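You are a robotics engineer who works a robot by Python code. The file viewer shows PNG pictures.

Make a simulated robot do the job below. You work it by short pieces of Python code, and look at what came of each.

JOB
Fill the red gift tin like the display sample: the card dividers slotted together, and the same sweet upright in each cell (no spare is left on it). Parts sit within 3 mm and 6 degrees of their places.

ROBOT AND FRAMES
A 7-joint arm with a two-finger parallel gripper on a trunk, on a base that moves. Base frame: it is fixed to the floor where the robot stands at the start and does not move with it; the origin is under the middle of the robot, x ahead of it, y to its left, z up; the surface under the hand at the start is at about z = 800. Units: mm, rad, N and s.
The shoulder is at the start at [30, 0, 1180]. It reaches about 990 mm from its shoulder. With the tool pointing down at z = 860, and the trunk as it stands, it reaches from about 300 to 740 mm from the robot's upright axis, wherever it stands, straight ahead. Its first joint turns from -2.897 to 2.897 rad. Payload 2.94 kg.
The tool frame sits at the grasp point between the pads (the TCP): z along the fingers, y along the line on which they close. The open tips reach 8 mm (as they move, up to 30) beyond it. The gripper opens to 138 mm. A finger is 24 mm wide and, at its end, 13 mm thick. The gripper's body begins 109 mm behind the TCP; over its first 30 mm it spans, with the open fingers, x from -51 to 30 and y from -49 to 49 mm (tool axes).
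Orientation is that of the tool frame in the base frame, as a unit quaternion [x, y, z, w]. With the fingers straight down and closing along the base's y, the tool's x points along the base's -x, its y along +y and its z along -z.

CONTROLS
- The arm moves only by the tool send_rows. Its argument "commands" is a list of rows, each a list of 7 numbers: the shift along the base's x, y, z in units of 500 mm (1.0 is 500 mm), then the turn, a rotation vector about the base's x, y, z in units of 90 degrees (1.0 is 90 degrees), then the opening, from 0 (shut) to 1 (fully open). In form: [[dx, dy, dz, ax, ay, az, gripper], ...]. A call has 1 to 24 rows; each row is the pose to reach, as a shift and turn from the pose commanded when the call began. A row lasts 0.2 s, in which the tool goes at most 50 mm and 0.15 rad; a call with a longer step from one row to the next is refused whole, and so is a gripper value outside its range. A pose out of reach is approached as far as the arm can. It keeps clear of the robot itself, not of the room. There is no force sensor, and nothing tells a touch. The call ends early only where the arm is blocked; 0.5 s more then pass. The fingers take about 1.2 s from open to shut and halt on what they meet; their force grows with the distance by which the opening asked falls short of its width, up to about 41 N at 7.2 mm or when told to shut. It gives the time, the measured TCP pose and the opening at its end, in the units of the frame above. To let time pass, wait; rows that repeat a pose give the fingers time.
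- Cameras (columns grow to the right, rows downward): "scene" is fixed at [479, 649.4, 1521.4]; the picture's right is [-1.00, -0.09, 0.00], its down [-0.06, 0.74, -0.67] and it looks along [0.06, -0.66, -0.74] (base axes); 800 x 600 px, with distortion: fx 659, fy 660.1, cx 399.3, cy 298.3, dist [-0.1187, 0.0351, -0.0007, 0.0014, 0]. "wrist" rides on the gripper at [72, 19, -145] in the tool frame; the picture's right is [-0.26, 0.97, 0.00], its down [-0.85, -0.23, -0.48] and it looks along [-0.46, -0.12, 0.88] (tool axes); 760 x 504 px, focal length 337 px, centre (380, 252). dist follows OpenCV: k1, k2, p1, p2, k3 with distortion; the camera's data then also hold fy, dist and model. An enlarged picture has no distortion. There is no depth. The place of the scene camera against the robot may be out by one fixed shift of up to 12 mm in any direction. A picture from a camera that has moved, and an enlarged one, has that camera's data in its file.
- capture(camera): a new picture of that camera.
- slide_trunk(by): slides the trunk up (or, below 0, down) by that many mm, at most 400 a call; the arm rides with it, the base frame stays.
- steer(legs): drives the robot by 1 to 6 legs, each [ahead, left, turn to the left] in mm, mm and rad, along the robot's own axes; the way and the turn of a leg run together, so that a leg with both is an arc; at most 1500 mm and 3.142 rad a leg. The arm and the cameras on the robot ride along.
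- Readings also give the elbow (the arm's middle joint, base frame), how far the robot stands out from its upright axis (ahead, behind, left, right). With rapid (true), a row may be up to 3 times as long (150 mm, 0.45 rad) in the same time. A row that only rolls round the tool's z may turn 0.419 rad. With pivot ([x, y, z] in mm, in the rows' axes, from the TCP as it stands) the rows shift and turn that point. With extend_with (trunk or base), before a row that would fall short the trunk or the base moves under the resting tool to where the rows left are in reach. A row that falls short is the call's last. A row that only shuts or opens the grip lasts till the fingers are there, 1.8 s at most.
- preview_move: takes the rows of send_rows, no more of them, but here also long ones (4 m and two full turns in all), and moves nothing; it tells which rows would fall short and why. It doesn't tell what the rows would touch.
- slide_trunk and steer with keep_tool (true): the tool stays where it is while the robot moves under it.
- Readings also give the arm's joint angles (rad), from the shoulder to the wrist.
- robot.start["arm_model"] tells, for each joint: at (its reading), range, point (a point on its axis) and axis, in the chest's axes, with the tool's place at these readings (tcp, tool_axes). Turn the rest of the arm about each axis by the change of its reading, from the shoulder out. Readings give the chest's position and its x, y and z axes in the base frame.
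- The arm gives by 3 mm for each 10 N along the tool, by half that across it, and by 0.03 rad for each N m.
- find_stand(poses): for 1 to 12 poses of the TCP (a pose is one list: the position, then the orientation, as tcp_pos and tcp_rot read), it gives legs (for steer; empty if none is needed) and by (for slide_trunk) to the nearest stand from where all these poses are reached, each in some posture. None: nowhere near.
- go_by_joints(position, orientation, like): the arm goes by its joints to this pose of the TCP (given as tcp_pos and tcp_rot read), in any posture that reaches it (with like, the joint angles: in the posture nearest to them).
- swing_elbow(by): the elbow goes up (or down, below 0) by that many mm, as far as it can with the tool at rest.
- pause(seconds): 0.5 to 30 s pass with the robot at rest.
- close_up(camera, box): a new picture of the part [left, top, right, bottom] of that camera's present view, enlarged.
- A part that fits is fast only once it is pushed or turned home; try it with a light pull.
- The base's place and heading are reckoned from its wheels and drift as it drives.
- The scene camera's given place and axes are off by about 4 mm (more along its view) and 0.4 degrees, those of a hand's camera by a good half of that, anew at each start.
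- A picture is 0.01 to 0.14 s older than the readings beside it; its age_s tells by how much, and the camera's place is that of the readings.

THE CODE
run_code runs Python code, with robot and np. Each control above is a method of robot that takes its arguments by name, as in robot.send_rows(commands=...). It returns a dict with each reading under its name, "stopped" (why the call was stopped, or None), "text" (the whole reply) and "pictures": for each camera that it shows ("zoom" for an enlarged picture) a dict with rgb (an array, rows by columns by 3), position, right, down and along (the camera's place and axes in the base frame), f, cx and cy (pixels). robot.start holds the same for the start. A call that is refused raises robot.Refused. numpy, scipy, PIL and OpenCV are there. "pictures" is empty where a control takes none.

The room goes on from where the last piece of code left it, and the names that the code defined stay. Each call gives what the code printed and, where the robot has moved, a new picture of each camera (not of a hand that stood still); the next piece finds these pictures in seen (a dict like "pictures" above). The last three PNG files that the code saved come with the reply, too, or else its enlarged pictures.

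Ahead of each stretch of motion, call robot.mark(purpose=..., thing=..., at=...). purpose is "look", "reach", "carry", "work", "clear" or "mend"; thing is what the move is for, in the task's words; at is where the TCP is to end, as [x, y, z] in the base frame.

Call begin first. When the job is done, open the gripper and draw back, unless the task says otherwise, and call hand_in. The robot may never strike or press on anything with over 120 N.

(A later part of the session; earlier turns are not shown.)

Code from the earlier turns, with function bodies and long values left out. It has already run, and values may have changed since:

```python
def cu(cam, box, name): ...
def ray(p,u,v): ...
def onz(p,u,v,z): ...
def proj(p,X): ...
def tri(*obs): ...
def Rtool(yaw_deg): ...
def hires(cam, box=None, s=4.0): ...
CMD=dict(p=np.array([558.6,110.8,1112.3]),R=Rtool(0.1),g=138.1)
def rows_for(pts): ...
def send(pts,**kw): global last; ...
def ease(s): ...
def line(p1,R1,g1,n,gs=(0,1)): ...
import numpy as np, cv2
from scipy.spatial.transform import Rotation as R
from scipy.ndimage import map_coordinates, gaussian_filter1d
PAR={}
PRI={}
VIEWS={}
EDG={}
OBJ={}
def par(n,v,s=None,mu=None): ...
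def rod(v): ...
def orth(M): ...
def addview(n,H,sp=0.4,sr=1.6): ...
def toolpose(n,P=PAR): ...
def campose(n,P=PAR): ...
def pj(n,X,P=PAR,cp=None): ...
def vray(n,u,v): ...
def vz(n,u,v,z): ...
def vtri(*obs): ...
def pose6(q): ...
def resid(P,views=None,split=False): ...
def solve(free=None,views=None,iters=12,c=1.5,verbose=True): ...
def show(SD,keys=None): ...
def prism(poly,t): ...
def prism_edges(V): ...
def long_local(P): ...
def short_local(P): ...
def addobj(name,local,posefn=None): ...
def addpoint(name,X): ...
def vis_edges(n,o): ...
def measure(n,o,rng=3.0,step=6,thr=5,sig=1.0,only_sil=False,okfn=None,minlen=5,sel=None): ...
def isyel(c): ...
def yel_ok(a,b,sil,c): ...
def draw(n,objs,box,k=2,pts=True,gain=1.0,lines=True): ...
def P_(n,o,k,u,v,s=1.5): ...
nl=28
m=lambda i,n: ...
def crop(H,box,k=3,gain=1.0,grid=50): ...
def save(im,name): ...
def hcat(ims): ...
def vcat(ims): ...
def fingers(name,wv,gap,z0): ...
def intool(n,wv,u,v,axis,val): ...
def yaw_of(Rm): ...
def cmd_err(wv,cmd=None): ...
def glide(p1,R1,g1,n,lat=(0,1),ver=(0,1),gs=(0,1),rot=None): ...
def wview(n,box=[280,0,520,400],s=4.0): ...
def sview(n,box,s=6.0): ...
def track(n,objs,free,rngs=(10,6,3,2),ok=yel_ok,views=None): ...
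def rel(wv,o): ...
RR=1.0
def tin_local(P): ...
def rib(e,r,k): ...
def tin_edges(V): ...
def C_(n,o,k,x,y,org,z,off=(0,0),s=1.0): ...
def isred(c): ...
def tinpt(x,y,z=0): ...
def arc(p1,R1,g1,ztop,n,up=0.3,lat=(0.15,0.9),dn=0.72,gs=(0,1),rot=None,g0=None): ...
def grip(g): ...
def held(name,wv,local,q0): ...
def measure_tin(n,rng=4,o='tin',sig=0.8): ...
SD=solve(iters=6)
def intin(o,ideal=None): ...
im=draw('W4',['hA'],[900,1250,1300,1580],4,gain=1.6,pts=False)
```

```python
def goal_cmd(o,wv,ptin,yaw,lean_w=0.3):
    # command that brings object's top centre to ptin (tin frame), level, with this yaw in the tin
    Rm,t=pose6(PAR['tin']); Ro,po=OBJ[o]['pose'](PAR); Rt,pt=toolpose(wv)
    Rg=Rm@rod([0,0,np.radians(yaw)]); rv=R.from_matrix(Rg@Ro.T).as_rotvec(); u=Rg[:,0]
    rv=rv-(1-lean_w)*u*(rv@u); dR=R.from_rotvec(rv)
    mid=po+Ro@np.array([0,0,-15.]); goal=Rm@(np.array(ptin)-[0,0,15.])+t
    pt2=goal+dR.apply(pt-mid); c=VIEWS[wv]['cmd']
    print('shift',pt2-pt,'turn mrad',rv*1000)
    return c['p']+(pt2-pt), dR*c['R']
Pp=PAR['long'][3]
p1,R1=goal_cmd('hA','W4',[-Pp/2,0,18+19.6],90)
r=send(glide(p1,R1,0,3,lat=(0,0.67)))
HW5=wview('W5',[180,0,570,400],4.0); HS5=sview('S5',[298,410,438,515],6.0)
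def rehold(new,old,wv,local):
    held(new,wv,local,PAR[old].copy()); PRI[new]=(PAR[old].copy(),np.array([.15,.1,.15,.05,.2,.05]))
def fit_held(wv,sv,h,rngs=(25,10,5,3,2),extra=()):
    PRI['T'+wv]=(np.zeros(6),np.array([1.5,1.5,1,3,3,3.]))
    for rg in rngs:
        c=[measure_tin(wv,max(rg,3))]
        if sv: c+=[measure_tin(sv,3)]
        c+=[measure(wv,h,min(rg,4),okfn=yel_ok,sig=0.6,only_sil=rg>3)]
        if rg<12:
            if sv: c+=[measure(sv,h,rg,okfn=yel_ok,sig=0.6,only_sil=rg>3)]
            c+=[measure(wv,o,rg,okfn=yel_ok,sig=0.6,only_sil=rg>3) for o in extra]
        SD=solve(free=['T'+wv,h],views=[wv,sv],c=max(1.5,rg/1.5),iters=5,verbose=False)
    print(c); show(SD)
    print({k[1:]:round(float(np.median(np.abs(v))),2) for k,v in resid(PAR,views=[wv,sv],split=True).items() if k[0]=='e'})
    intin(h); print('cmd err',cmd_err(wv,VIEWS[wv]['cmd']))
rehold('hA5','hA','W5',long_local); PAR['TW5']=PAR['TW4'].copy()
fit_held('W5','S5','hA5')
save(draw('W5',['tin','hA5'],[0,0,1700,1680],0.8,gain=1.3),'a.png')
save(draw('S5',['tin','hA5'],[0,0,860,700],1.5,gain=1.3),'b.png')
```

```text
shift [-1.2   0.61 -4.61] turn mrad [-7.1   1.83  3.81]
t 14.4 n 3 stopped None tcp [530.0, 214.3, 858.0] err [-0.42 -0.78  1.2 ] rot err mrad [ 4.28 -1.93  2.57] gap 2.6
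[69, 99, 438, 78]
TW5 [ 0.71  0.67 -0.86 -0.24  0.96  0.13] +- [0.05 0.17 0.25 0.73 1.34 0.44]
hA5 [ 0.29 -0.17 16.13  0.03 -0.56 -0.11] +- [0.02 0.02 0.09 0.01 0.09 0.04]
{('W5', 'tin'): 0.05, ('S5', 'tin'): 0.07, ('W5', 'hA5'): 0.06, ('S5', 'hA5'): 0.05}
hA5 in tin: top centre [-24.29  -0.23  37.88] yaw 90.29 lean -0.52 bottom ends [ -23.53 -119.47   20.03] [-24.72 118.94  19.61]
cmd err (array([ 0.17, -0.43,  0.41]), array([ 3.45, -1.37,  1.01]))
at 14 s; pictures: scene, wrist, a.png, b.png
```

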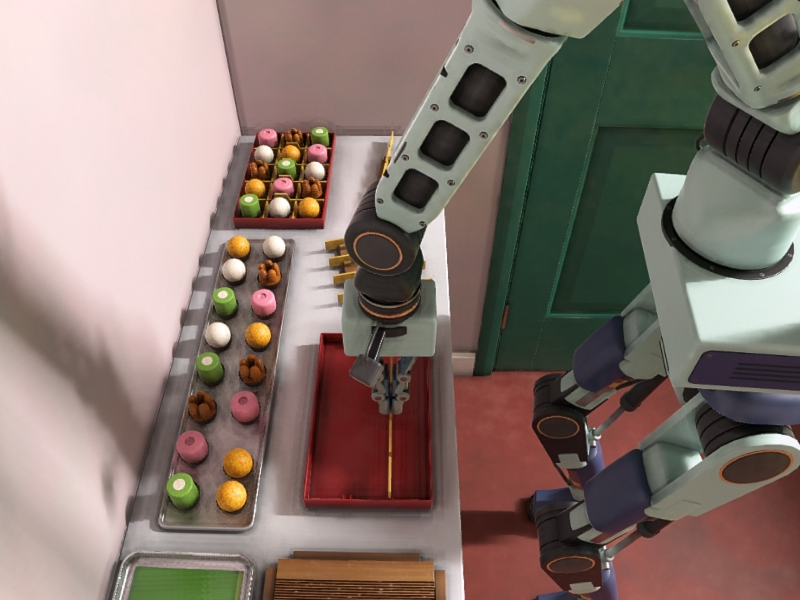

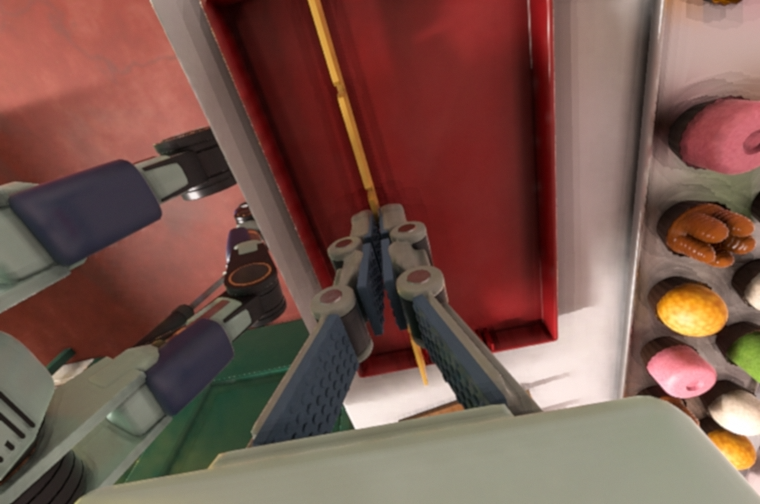

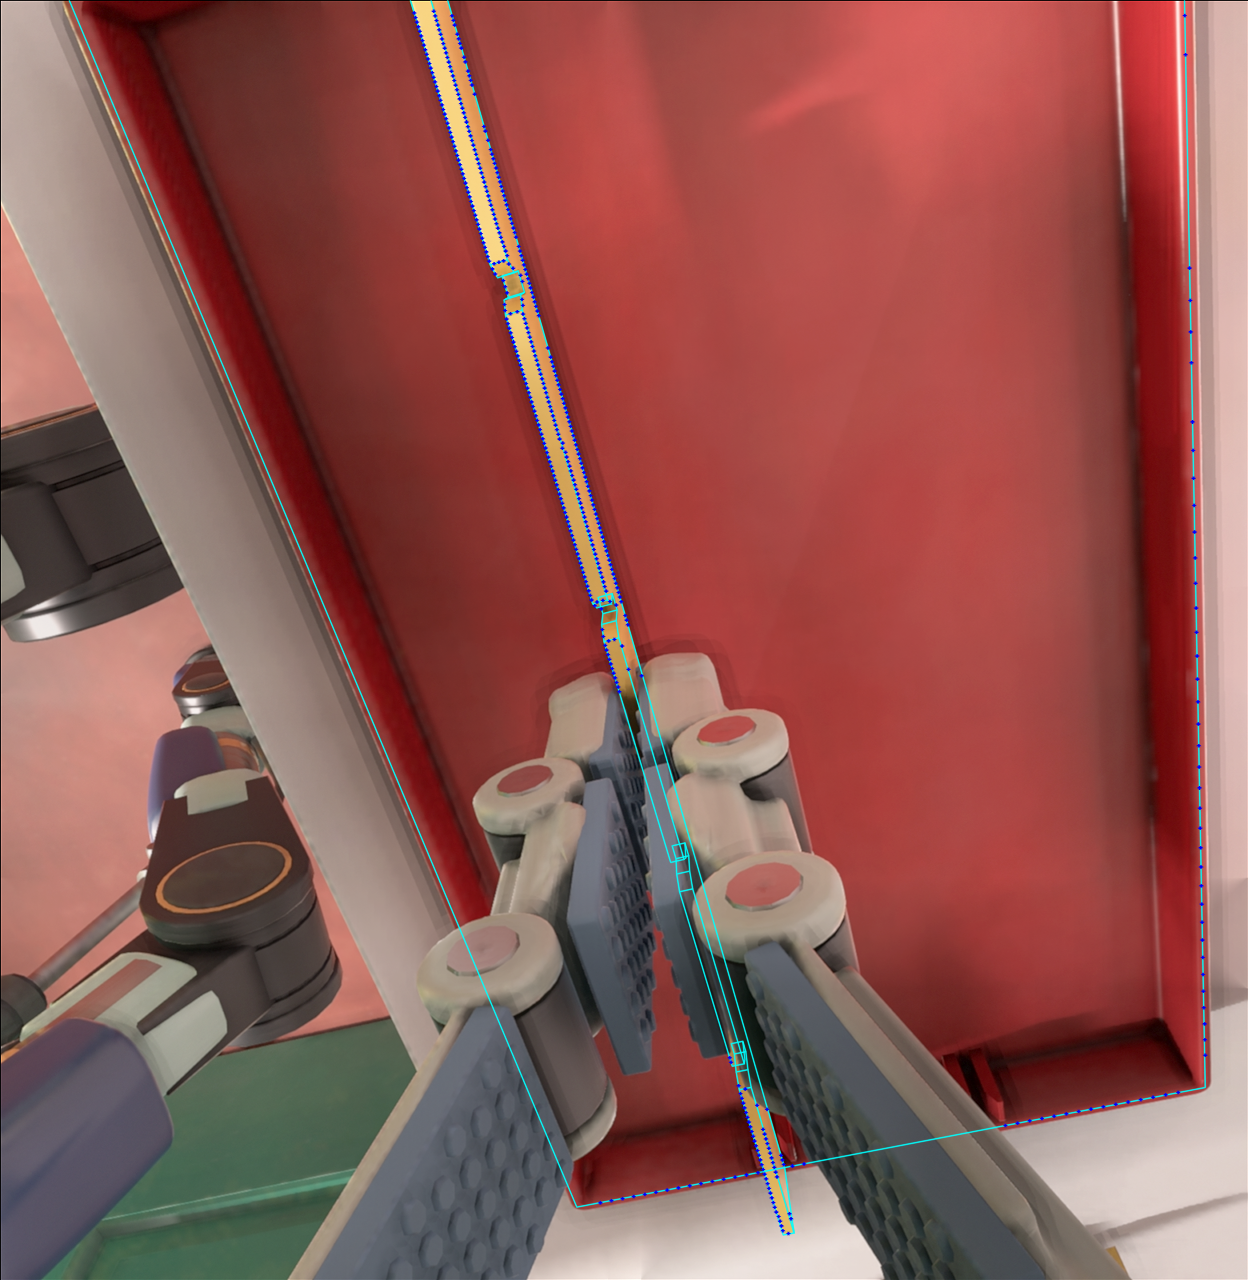

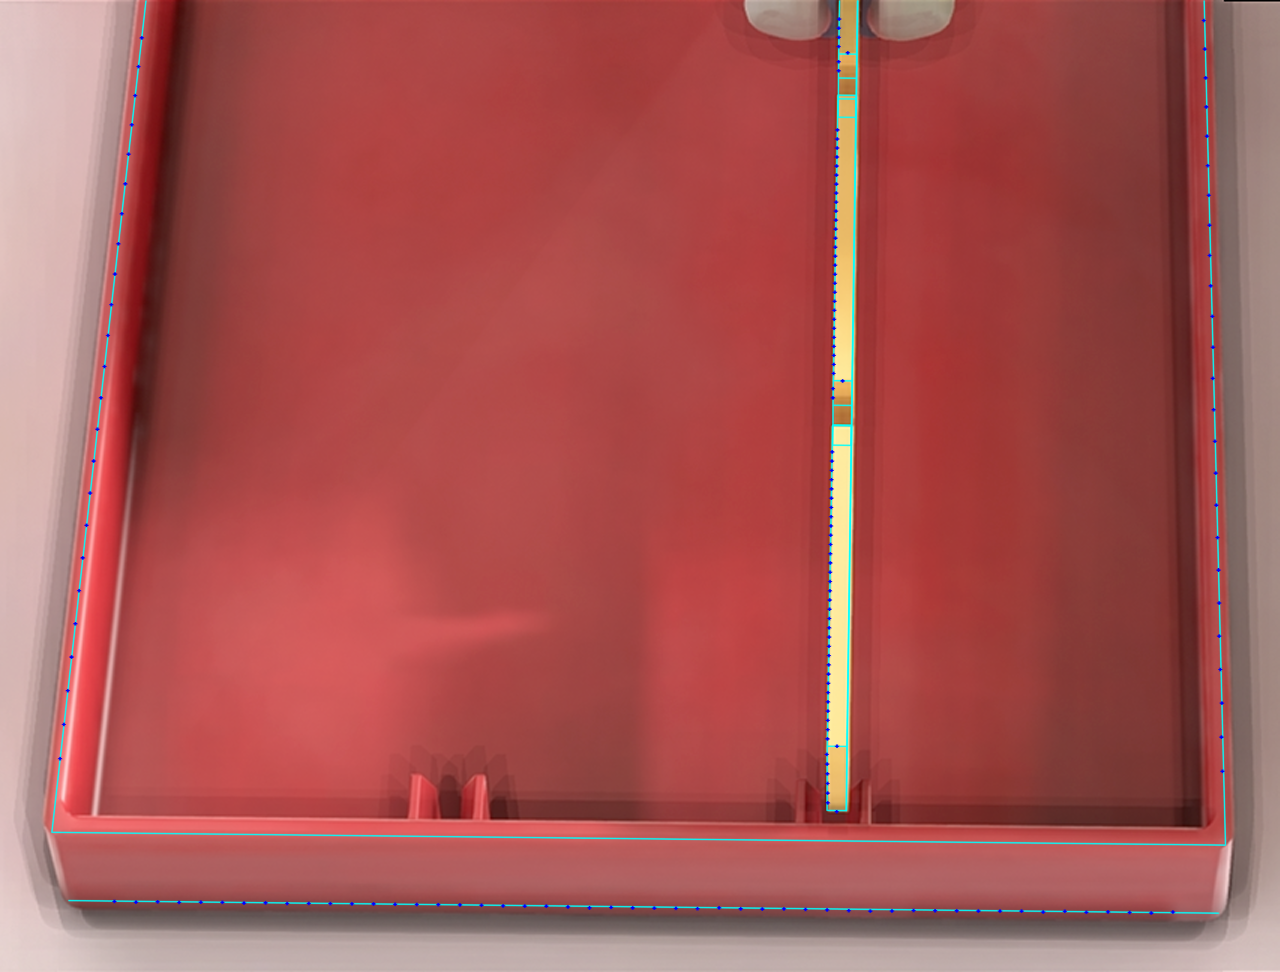

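```python
def blend_goal(p1,R1,f=0.6,fp=0.8):
    rv=(R1*CMD['R'].inv()).as_rotvec(); p=CMD['p']+(p1-CMD['p'])*[fp,fp,1]
    return p,R.from_rotvec(rv*f)*CMD['R']
p1,R1=blend_goal(*goal_cmd('hA5','W5',[-Pp/2,0,17.7],90,lean_w=0.0))
r=send(glide(p1,R1,0,7,lat=(0,0.2)))
HW6=wview('W6',[180,0,600,400],4.0); HS6=sview('S6',[298,410,438,515],6.0)
rehold('hA6','hA5','W6',long_local); PAR['TW6']=PAR['TW4'].copy()
fit_held('W6','S6','hA6')
save(draw('W6',['tin','hA6'],[0,0,1700,1680],0.8,gain=1.3),'a.png')
save(draw('S6',['tin','hA6'],[0,0,860,700],1.5,gain=1.3),'b.png')
```

```text
shift [ -0.08   0.2  -20.19] turn mrad [ 1.74  0.15 -5.01]
t 16.2 n 7 stopped None tcp [530.8, 214.2, 837.7] err [ 0.44 -1.04  1.08] rot err mrad [ 4.7  -3.38  5.58] gap 2.6
[64, 99, 218, 72]
TW6 [-0.53  0.18  0.14  1.32  0.57 -0.42] +- [0.05 0.12 0.14 0.78 1.21 0.41]
hA6 [ 0.28 -0.17 16.09  0.02 -0.42 -0.1 ] +- [0.03 0.02 0.08 0.01 0.13 0.04]
{('W6', 'tin'): 0.08, ('S6', 'tin'): 0.18, ('W6', 'hA6'): 0.12, ('S6', 'hA6'): 0.2}
hA6 in tin: top centre [-24.25  -0.13  18.17] yaw 90.19 lean -0.41 bottom ends [ -23.73 -119.32   -0.03] [-24.52 119.09   0.23]
cmd err (array([ 0.26, -0.52,  0.85]), array([ 5.4 , -1.85,  2.53]))
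at 16 s; pictures: scene, wrist, a.png, b.png
```

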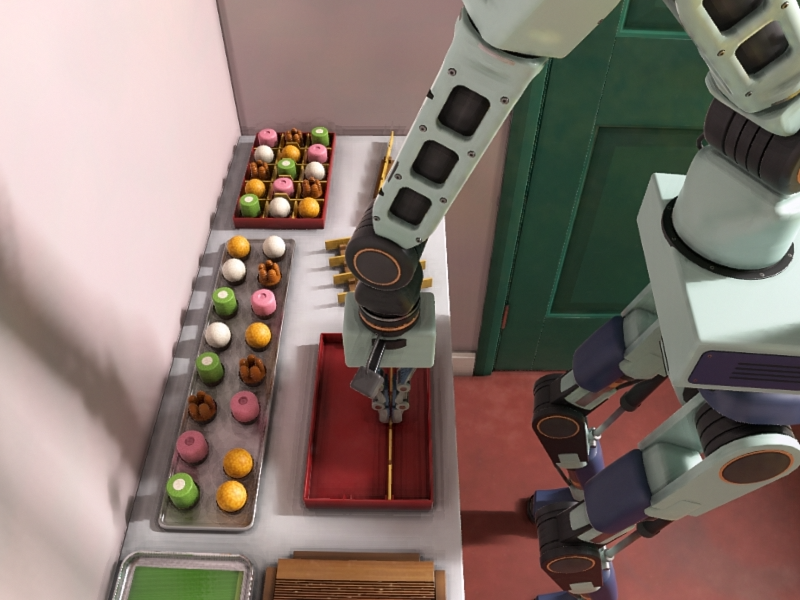

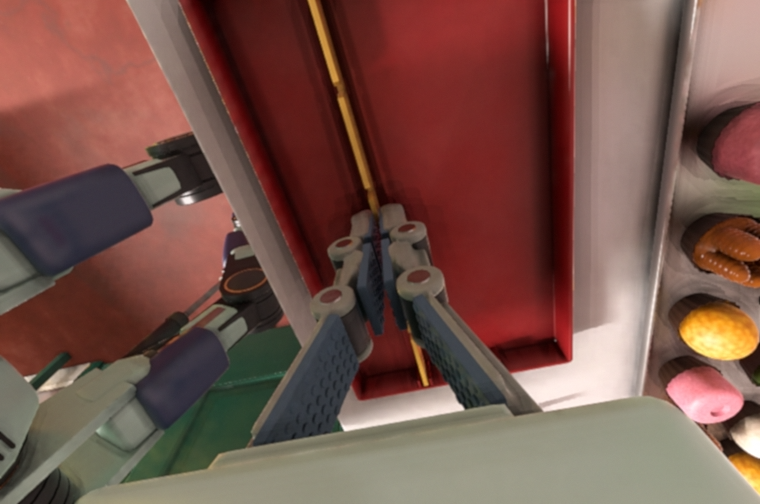

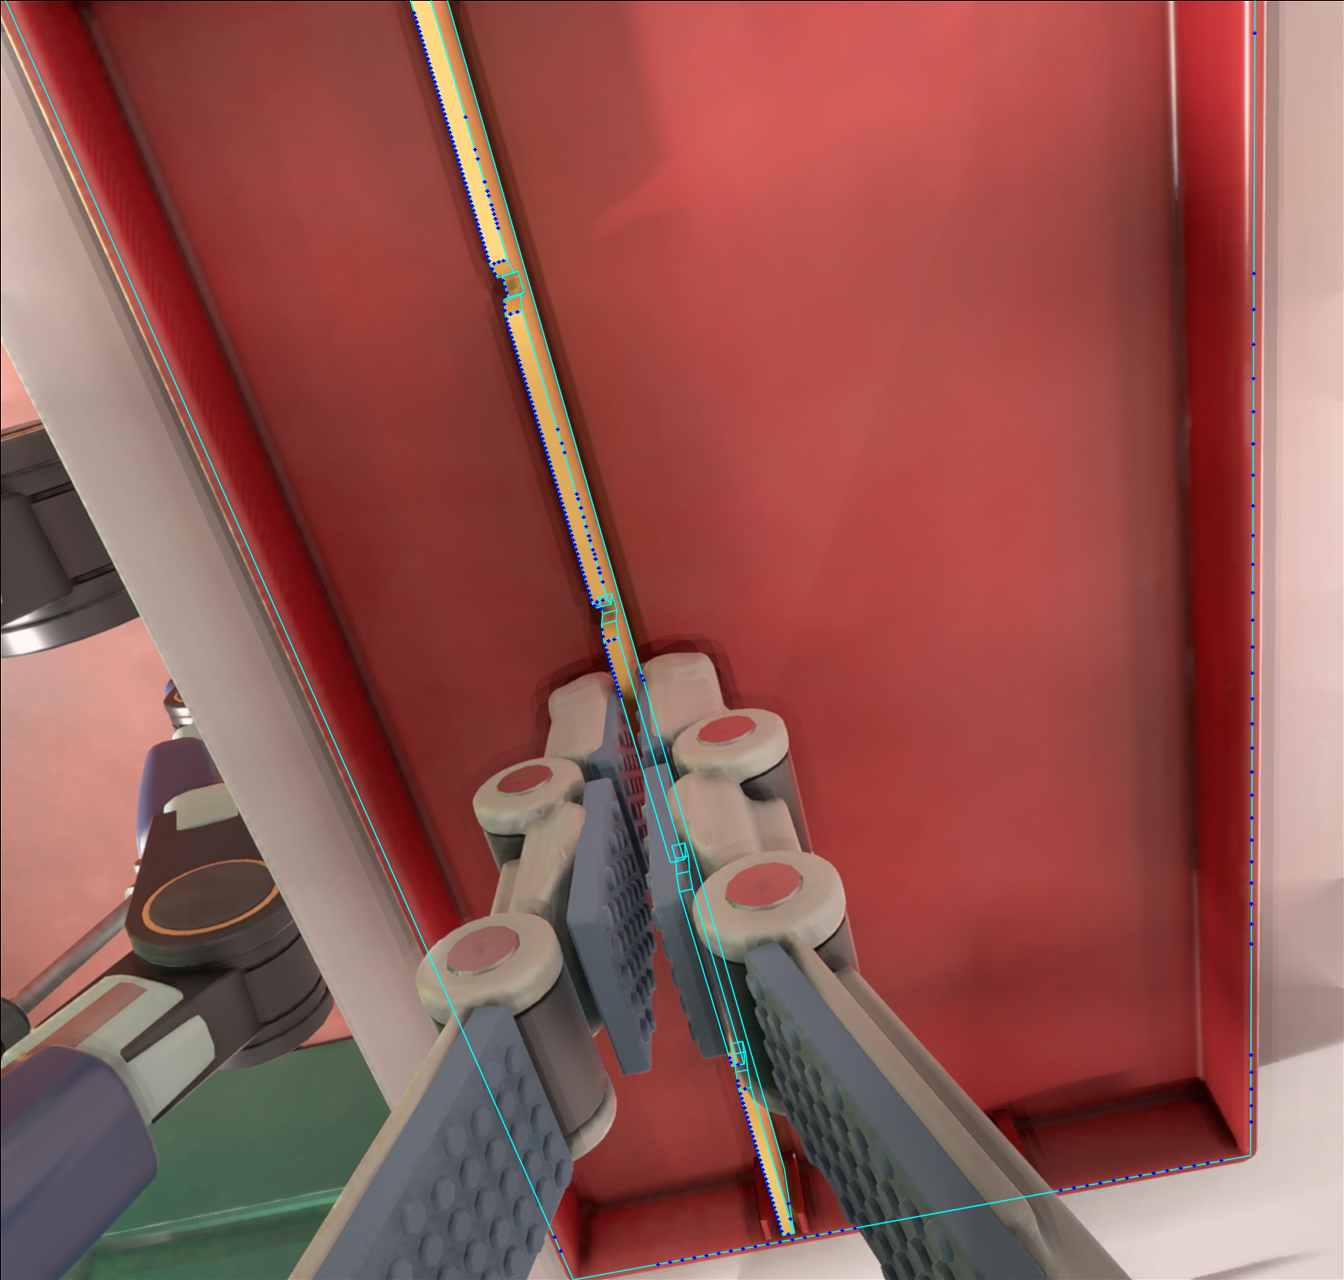

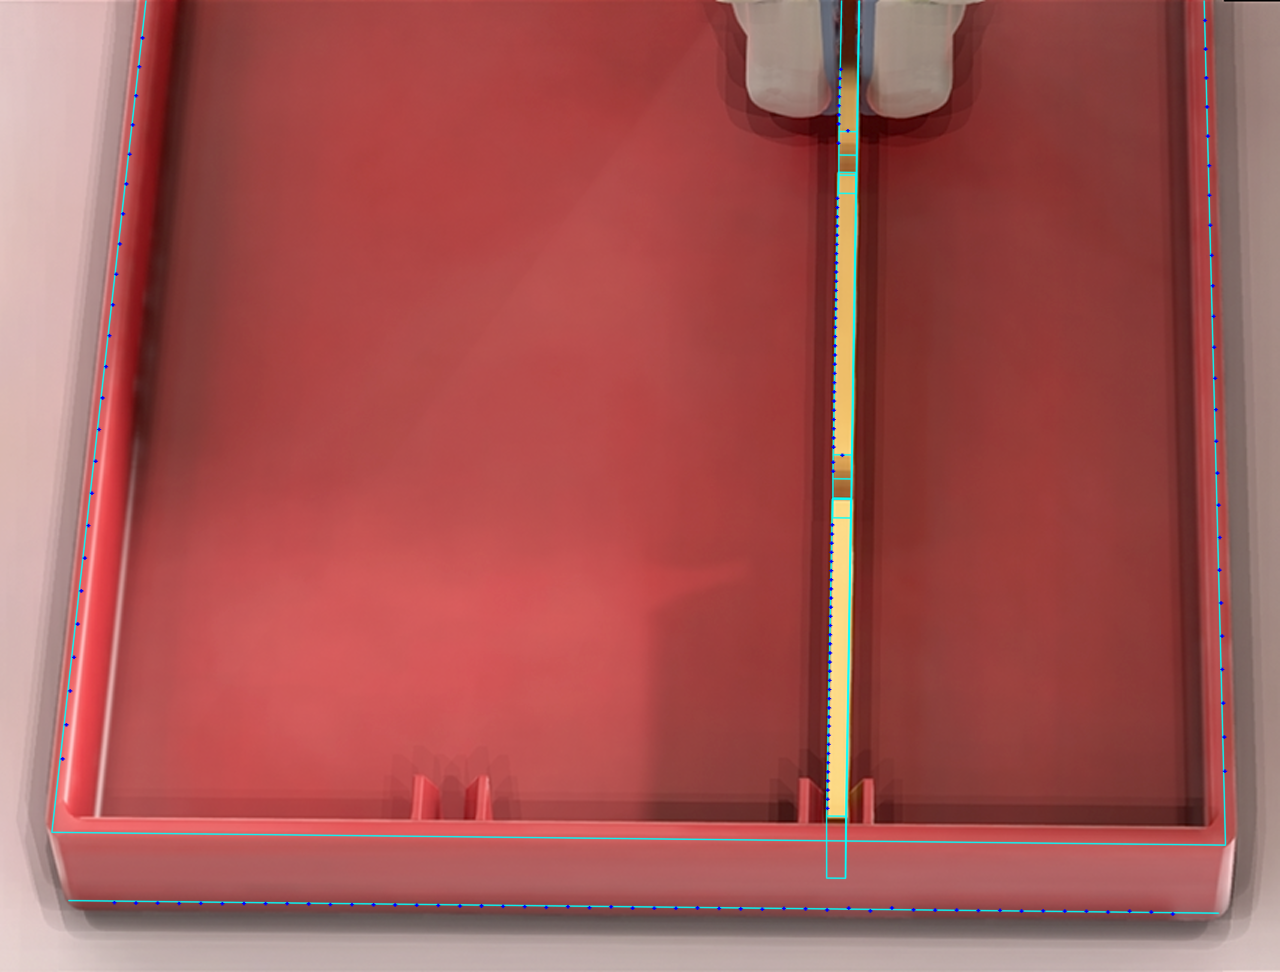

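```python
robot.mark(purpose='clear',thing='long card divider',at=[float(a) for a in CMD['p']+[0,0,50]])
r=send(grip(14))
q=PAR['LB']; tgt=np.array([q[0],q[1],q[2]+15.8]); Rg=Rtool(q[3]-180)
pts=arc(tgt,Rg,14,888,22,up=0.24,lat=(0.1,0.83),dn=0.7)
print(max(np.linalg.norm(a[0]-b[0]) for a,b in zip(pts,pts[1:])), [tuple(np.round(p[0]).astype(int).tolist()) for p in pts])
robot.mark(purpose='reach',thing='second long card divider',at=[float(a) for a in tgt])
r=send(pts)
wview('W7',[200,0,520,400]); PRI['TW7']=(np.zeros(6),np.array([1,1,1,2,2,2.]))
SD=track('W7',['LB'],['TW7']); show(SD)
print(cmd_err('W7')); rel('W7','LB')
save(draw('W7',['LB'],[0,0,1280,1600],0.8),'a.png')
```

```text
t 16.8 n 1 stopped None tcp [530.7, 214.2, 837.7] err [ 0.34 -1.04  1.08] rot err mrad [ 4.7  -3.38  7.06] gap 13.9
45.27418926626958 [(530, 215, 841), (530, 215, 853), (531, 212, 868), (533, 198, 880), (535, 176, 888), (539, 147, 888), (544, 112, 888), (549, 72, 888), (554, 29, 888), (560, -15, 888), (566, -60, 888), (572, -104, 888), (577, -145, 888), (582, -183, 888), (586, -215, 888), (589, -241, 887), (592, -258, 881), (593, -266, 871), (593, -267, 860), (593, -267, 849), (593, -267, 842), (593, -267, 838)]
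t 21.6 n 22 stopped None tcp [593.4, -267.5, 840.2] err [ 0.66 -0.85  1.7 ] rot err mrad [ 2.83 -0.04 -0.22] gap 13.9
iters 2 n 460 med 0.2075765383789088
[460]
TW7 [-0.42  0.24 -0.45  1.64  4.02  0.8 ] +- [0.03 0.03 0.1  1.08 1.42 0.2 ]
(array([-0.  , -0.78,  0.54]), array([ 3.65,  4.97, -1.6 ]))
LB in tool: pos [ 0.72  0.07 16.34] yaw deg -0.09 pitch 0.26 lean -0.24
at 22 s; pictures: scene, wrist, a.png
```

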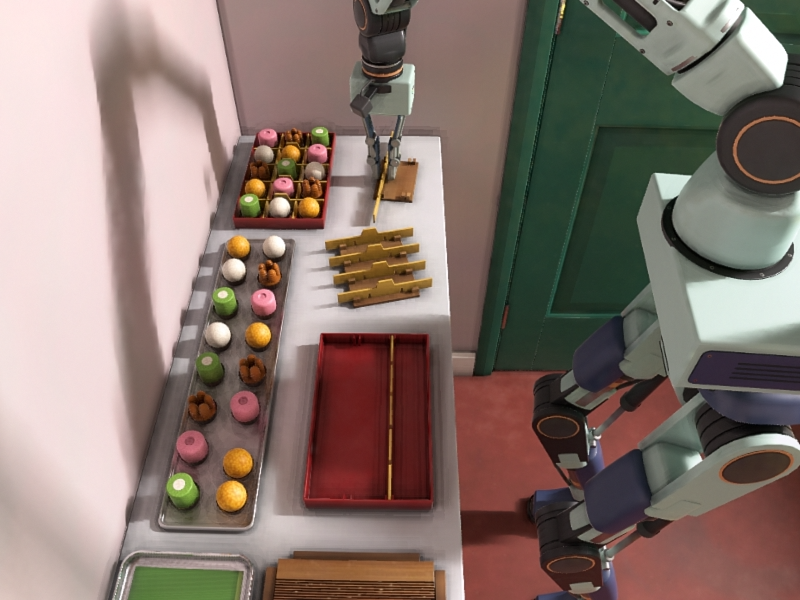

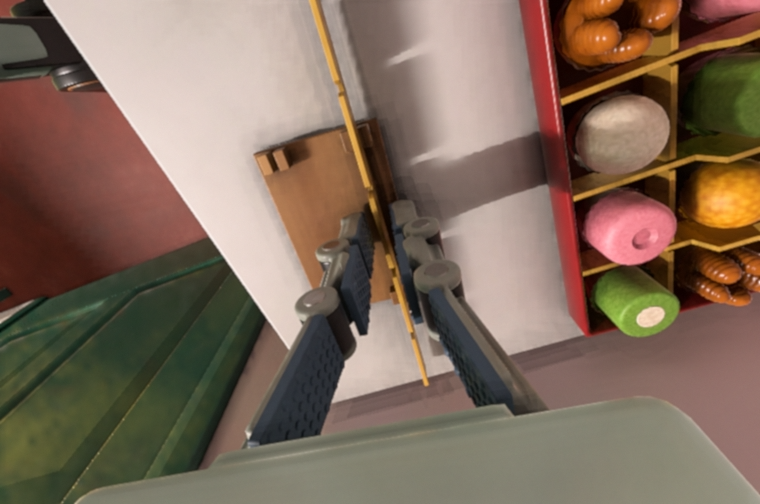

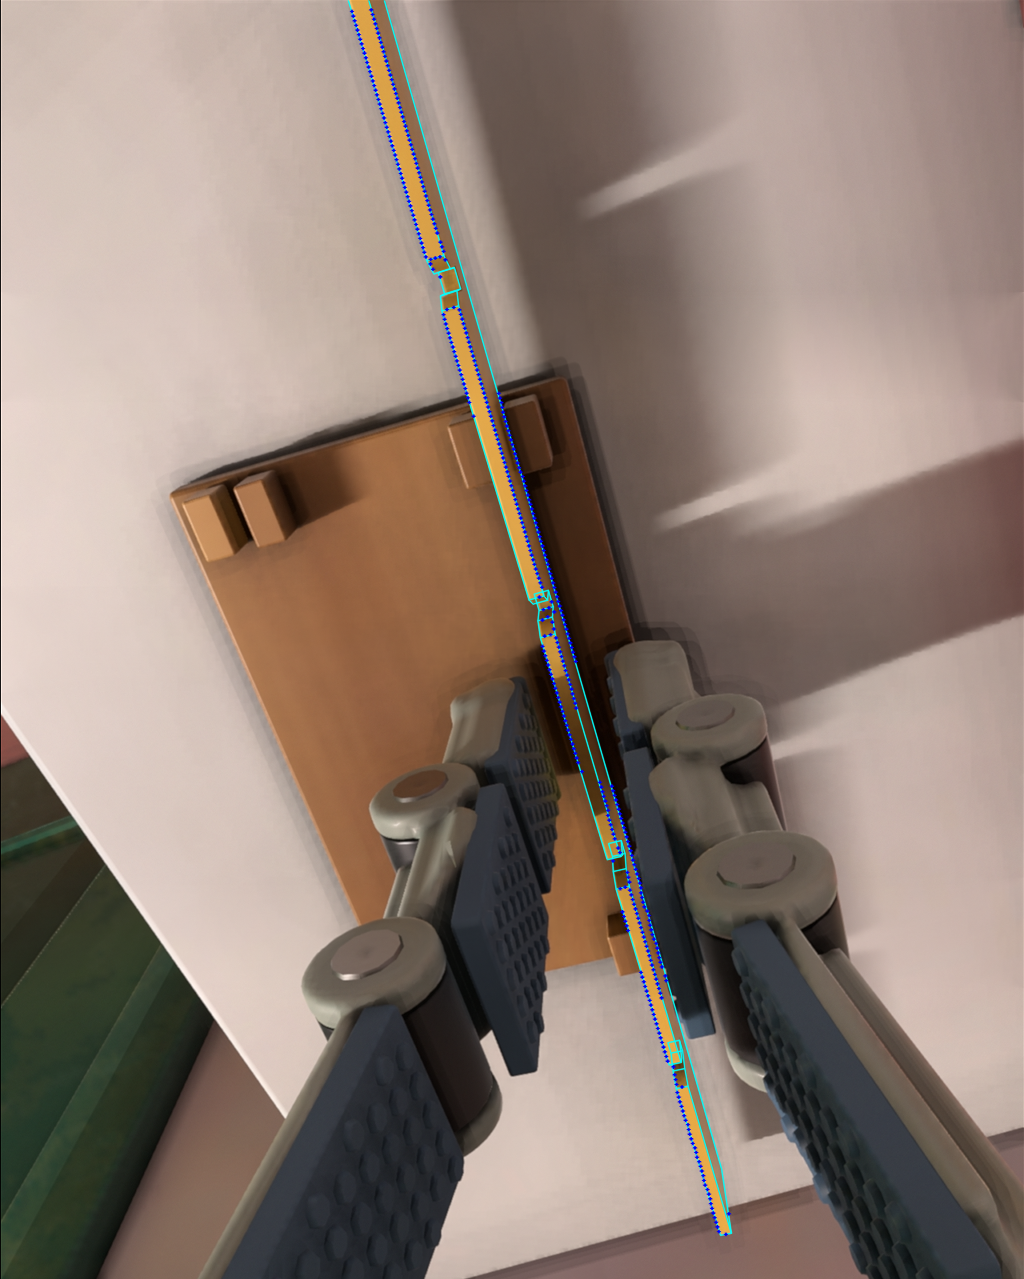

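```python
TIN0=PAR['tin'].copy()
def upd_tin(sv,rngs=(6,3,3),views=None):
    old=PAR['tin'].copy(); PRI['tin']=(np.r_[old[:2],TIN0[2],old[3],TIN0[4:]],np.array([3,3,0.001,1,1e-4,1e-4]))
    for rg in rngs:
        c=measure_tin(sv,rg); SD=solve(free=['tin'],views=[sv],c=max(1.5,rg/1.5),iters=4,verbose=False)
    print('tin',PAR['tin'][[0,1,3]],'moved',(PAR['tin']-old)[[0,1,3]],c,np.median(np.abs(resid(PAR,[sv],True)[('e',sv,'tin')])))
upd_tin('S0'); upd_tin('S4')
HS7=sview('S7',[298,325,438,515],6.0); upd_tin('S7')
par('A',np.r_[tinpt(-Pp/2,0,18.1),PAR['tin'][3]+90,0,0],[2,2,2,1,2,0.3]); addobj('A',long_local)
track('S7',['A'],['A'],rngs=(5,3,2)); intin('A')
def in_hand(wv,o):
    Rt,pt=toolpose(wv); Ro,po=OBJ[o]['pose'](PAR); return Rt.T@Ro,Rt.T@(po-pt)
def place_cmd(M,p,ptin,yaw):
    # tool pose for an object held at (M,p); pads square it, so only its pitch and x,z offsets are kept
    u=M[:,0]*np.sign(M[0,0]); pitch=np.arcsin(u[2])
    Rt=Rtool(PAR['tin'][3]+yaw)*R.from_rotvec([0,pitch,0])
    return tinpt(*ptin)-Rt.apply([p[0],-0.15,p[2]]),Rt
M,p=in_hand('W7','LB'); tcp,Rp=place_cmd(M,p,[Pp/2,0,18+22],-90)
tcp=tcp-[0.2,-0.35,0.2]; Rp=R.from_rotvec([-0.004,0,0.001])*Rp
robot.mark(purpose='reach',thing='second long card divider',at=[float(a) for a in CMD['p']])
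r=send(grip(0))
robot.mark(purpose='carry',thing='second long card divider',at=[float(a) for a in tcp-[0,0,22]])
r=send(arc(tcp,Rp,0,892,21,up=0.25,lat=(0.14,0.88),dn=0.76))
HW8=wview('W8',[100,0,600,400],4.0); HS8=sview('S8',[298,410,438,515],6.0)
held('hB','W8',long_local,[p[0],-0.15,p[2],0,-0.4,-0.26]); PRI['hB']=(PAR['hB'].copy(),np.array([.4,.2,.4,.1,.3,.2]))
fit_held('W8','S8','hB',extra=['A'])
save(draw('W8',['tin','hB','A'],[0,0,2000,1680],0.7,gain=1.3),'a.png')
save(draw('S8',['tin','hB','A'],[0,0,860,700],1.5,gain=1.3),'b.png')
```

```text
tin [554.56 217.21   4.93] moved [-0.01  0.03  0.01] 199 0.07543034584549926
tin [554.58 217.15   4.9 ] moved [ 0.02 -0.07 -0.03] 143 0.06886174569386672
tin [554.49 217.16   5.04] moved [-0.1   0.01  0.14] 196 0.06989428082919608
iters 2 n 340 med 0.06183537162717233
[144]
A in tin: top centre [-24.21  -0.1   18.02] yaw 90.01 lean -0.24 bottom ends [ -24.11 -119.33    0.11] [-24.15 119.08  -0.2 ]
t 22.4 n 1 stopped None tcp [593.4, -267.4, 840.1] err [ 0.66 -0.75  1.6 ] rot err mrad [ 4.26  1.36 -0.22] gap 2.4
t 27.0 n 21 stopped None tcp [577.9, 219.2, 859.3] err [-0.73  0.35 -0.04] rot err mrad [6.42 1.32 0.16] gap 2.4
[51, 98, 355, 121, 201]
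TW8 [ 0.91 -0.33  0.55 -0.88  1.47  0.55] +- [0.05 0.05 0.08 0.59 1.16 0.29]
hB [ 0.02 -0.4  17.7  -0.02 -0.59  0.01] +- [0.07 0.02 0.19 0.02 0.09 0.13]
{('W8', 'tin'): 0.35, ('S8', 'tin'): 0.07, ('W8', 'hB'): 0.23, ('S8', 'hB'): 0.39, ('W8', 'A'): 0.15}
hB in tin: top centre [23.74 -0.15 38.78] yaw 90.09 lean -0.46 bottom ends [  24.07 -119.23   19.88] [ 23.71 119.18  21.54]
cmd err (array([-0.02,  0.13,  0.33]), array([6.45, 2.61, 0.86]))
at 27 s; pictures: scene, wrist, a.png, b.png
```

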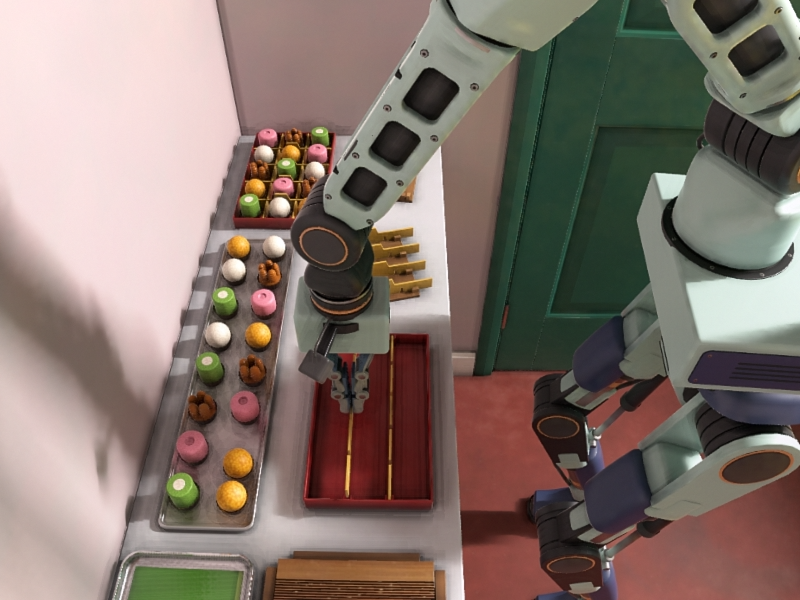

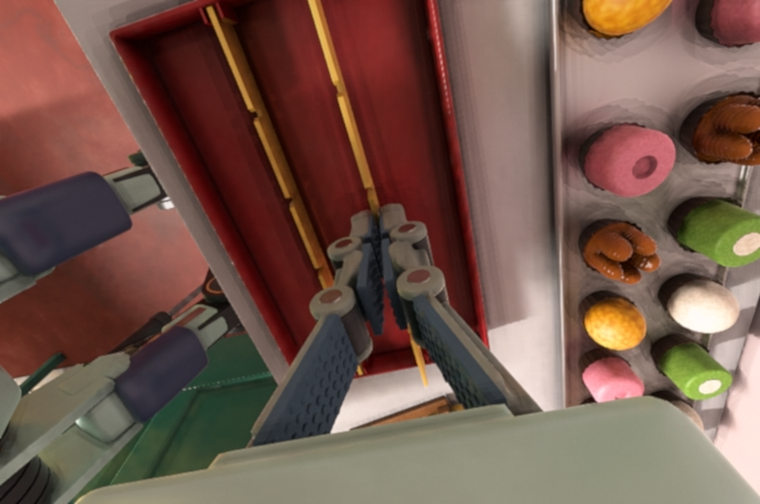

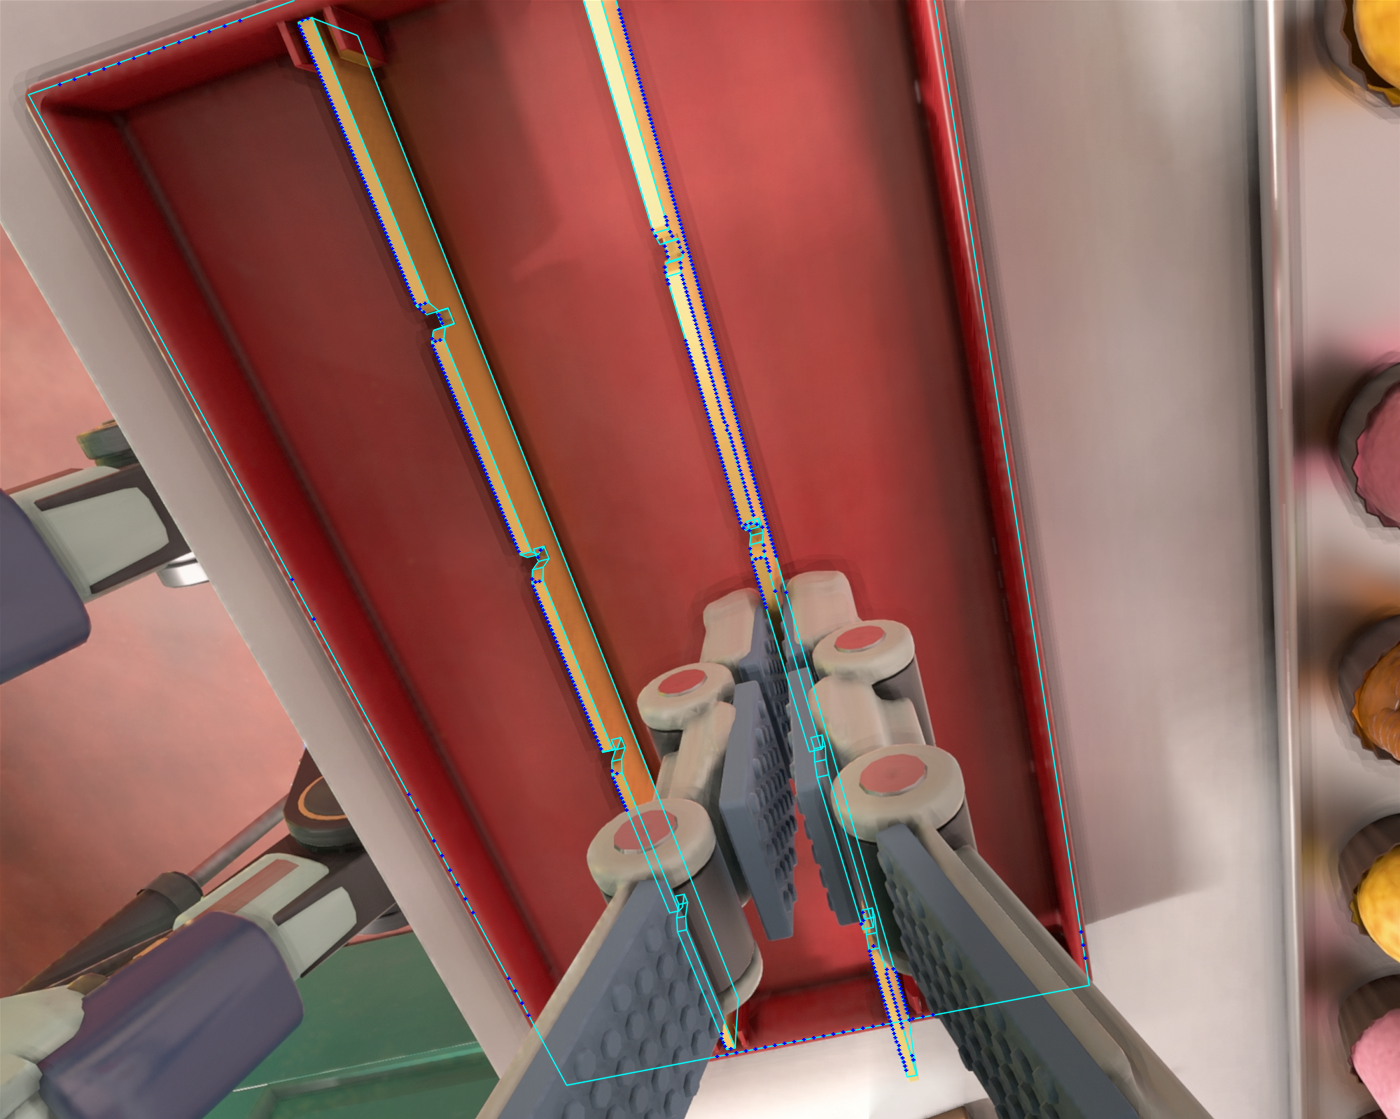

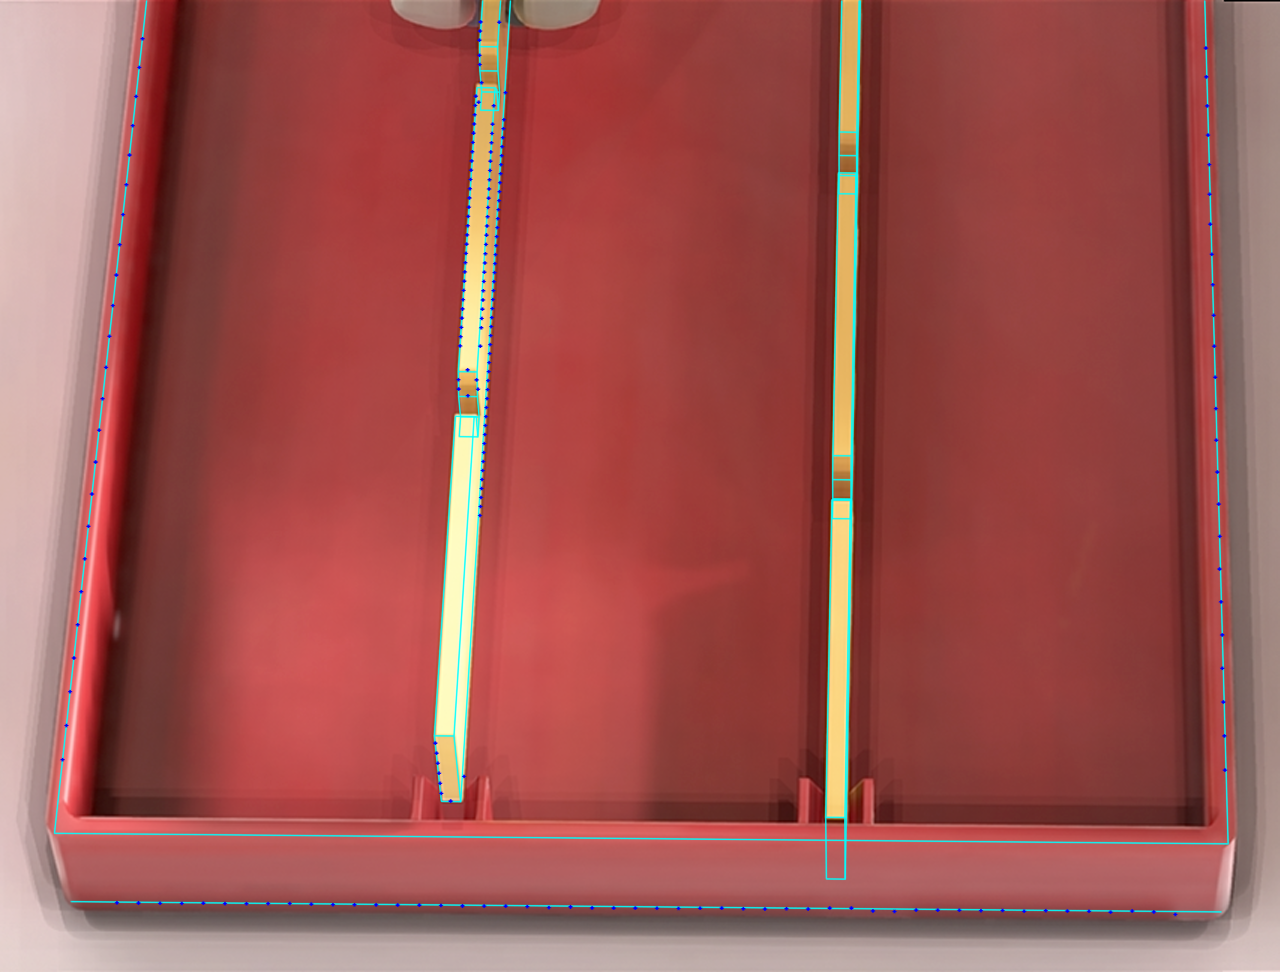

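```python
def isyel(c):
    r,g,b=c; return r>70 and g>0.52*r and g<1.03*r and (b<0.68*g or (g>200 and b<0.83*g))
PAR['hB']=np.array([p[0],-0.15,p[2],0,-0.4,0.26]); PRI['hB']=(PAR['hB'].copy(),np.array([.4,.2,.4,.1,.3,.2]))
for k in [('W8','hB'),('S8','hB')]: EDG.pop(k)
fit_held('W8','S8','hB',rngs=(8,5,4,3,2,2),extra=['A'])
save(hcat([draw('W8',['tin','hB','A'],[950,1250,1600,1600],1.6,gain=1.3),draw('W8',['tin','hB','A'],[880,260,1150,860],1.6,gain=1.3)]),'a.png')
save(draw('S8',['tin','hB','A'],[200,0,660,620],2,gain=1.0),'b.png')
```

```text
[51, 98, 485, 243, 285]
TW8 [ 0.84 -0.45  0.66  0.41  0.24  0.08] +- [0.04 0.04 0.07 0.52 0.97 0.24]
hB [ 0.23 -0.34 17.09  0.05 -0.63  0.54] +- [0.05 0.02 0.13 0.01 0.08 0.06]
{('W8', 'tin'): 0.32, ('S8', 'tin'): 0.07, ('W8', 'A'): 0.31, ('W8', 'hB'): 0.21, ('S8', 'hB'): 0.4}
hB in tin: top centre [23.75 -0.04 39.5 ] yaw 90.13 lean -0.57 bottom ends [  24.21 -119.26   21.55] [ 23.66 119.15  21.31]
cmd err (array([-0.09,  0.01,  0.44]), array([7.74, 1.38, 0.39]))
at 27 s; pictures: a.png, b.png
```

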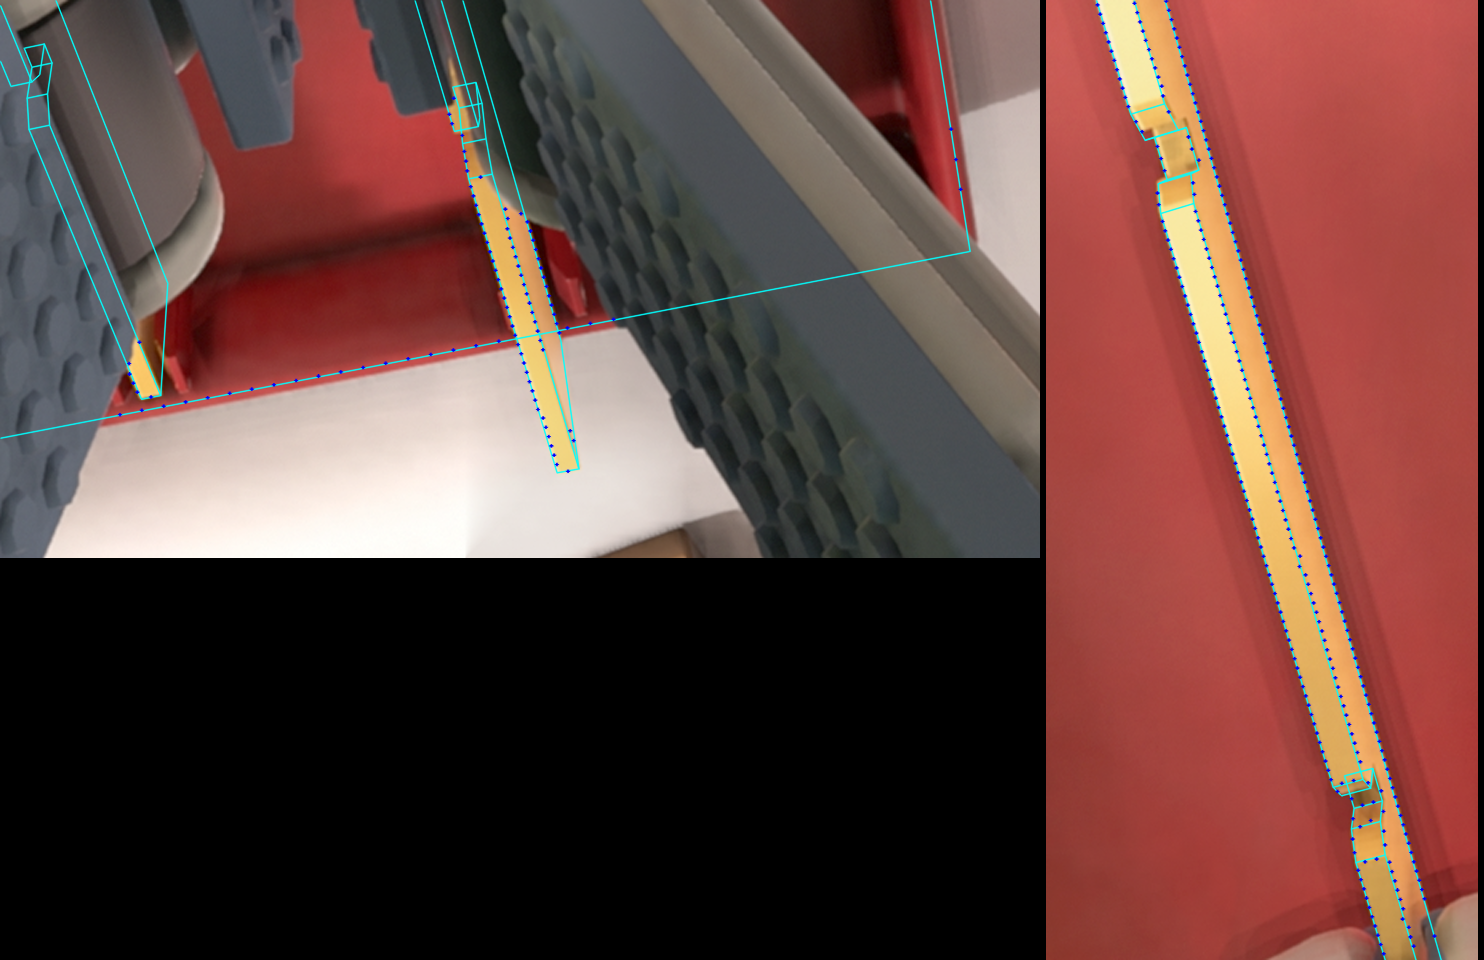

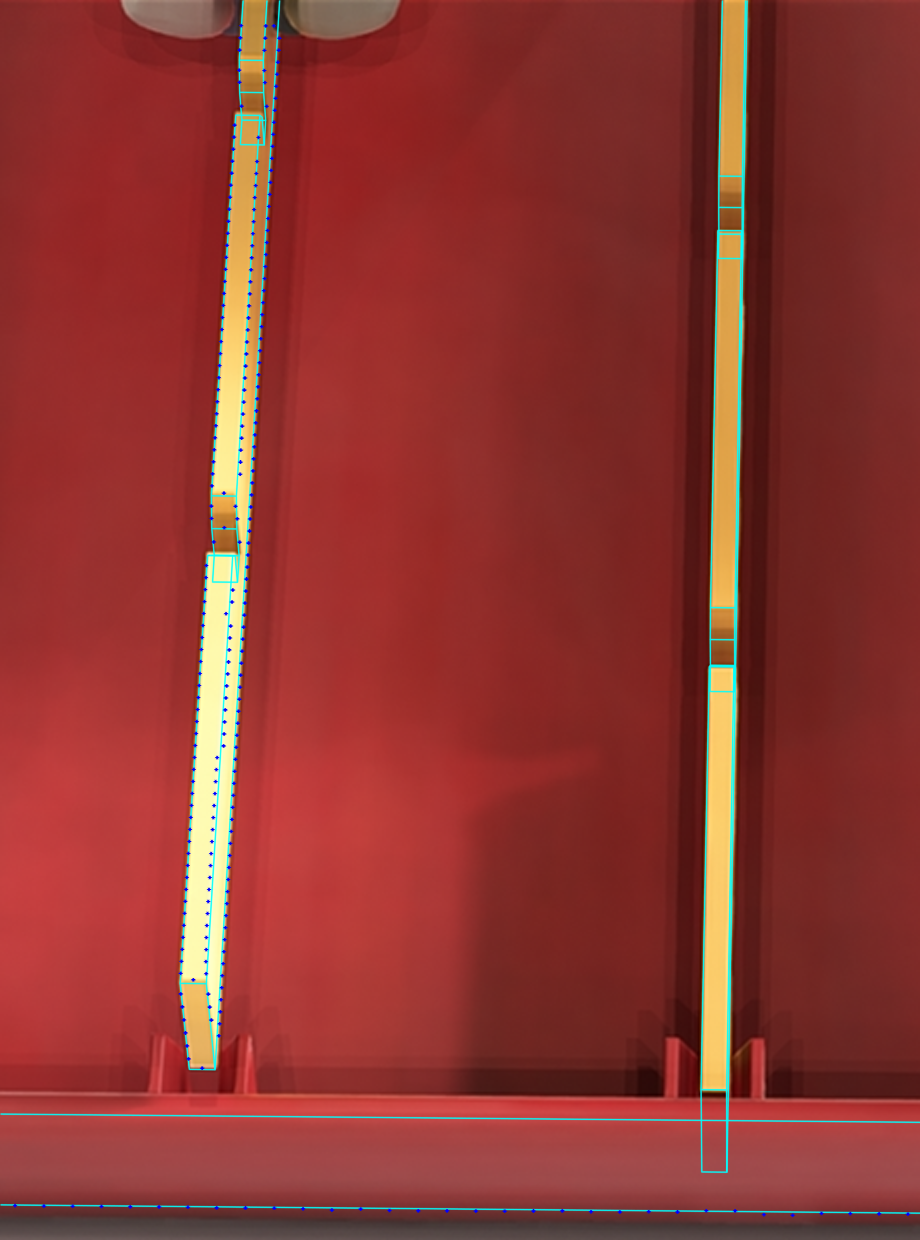

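```python
PAR['hB']=np.array([p[0],-0.15,p[2],0,-0.4,0.26]); PRI['hB']=(PAR['hB'].copy(),np.array([.03,.2,.03,.1,.3,.02]))
for k in [('W8','hB'),('S8','hB')]: EDG.pop(k)
fit_held('W8','S8','hB',rngs=(5,3,3),extra=['A'])
PRI['hB']=(PAR['hB'].copy(),np.array([.3,.2,.3,.1,.3,.1]))
fit_held('W8','S8','hB',rngs=(2,2),extra=['A'])
save(hcat([draw('W8',['tin','hB','A'],[950,1250,1600,1600],1.6,gain=1.3),draw('W8',['tin','hB','A'],[880,260,1150,860],1.6,gain=1.3)]),'a.png')
```

```text
[53, 98, 500, 244, 299]
TW8 [ 0.67 -0.4   0.59 -0.68 -2.13  0.59] +- [0.03 0.03 0.06 0.43 0.85 0.21]
hB [ 0.62 -0.25 16.33  0.02 -0.54  0.27] +- [0.02 0.01 0.03 0.01 0.08 0.02]
{('W8', 'tin'): 0.38, ('S8', 'tin'): 0.07, ('W8', 'A'): 0.39, ('W8', 'hB'): 0.24, ('S8', 'hB'): 0.46}
hB in tin: top centre [23.7   0.39 40.18] yaw 90.13 lean -0.61 bottom ends [  24.17 -118.77   21.83] [ 23.61 119.64  22.39]
cmd err (array([-0.27,  0.06,  0.37]), array([ 6.65, -0.99,  0.91]))
[51, 98, 503, 242, 297]
TW8 [ 0.72 -0.4   0.56 -0.8  -1.22  0.5 ] +- [0.04 0.04 0.07 0.51 0.93 0.24]
hB [ 0.54 -0.27 16.47  0.04 -0.6   0.37] +- [0.03 0.01 0.09 0.01 0.08 0.05]
{('W8', 'tin'): 0.29, ('S8', 'tin'): 0.07, ('W8', 'A'): 0.34, ('W8', 'hB'): 0.21, ('S8', 'hB'): 0.45}
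hB in tin: top centre [23.72  0.31 40.02] yaw 90.14 lean -0.61 bottom ends [  24.2  -118.89   21.88] [ 23.62 119.52  22.02]
cmd err (array([-0.22,  0.06,  0.34]), array([ 6.53, -0.07,  0.82]))
at 27 s; pictures: a.png
```

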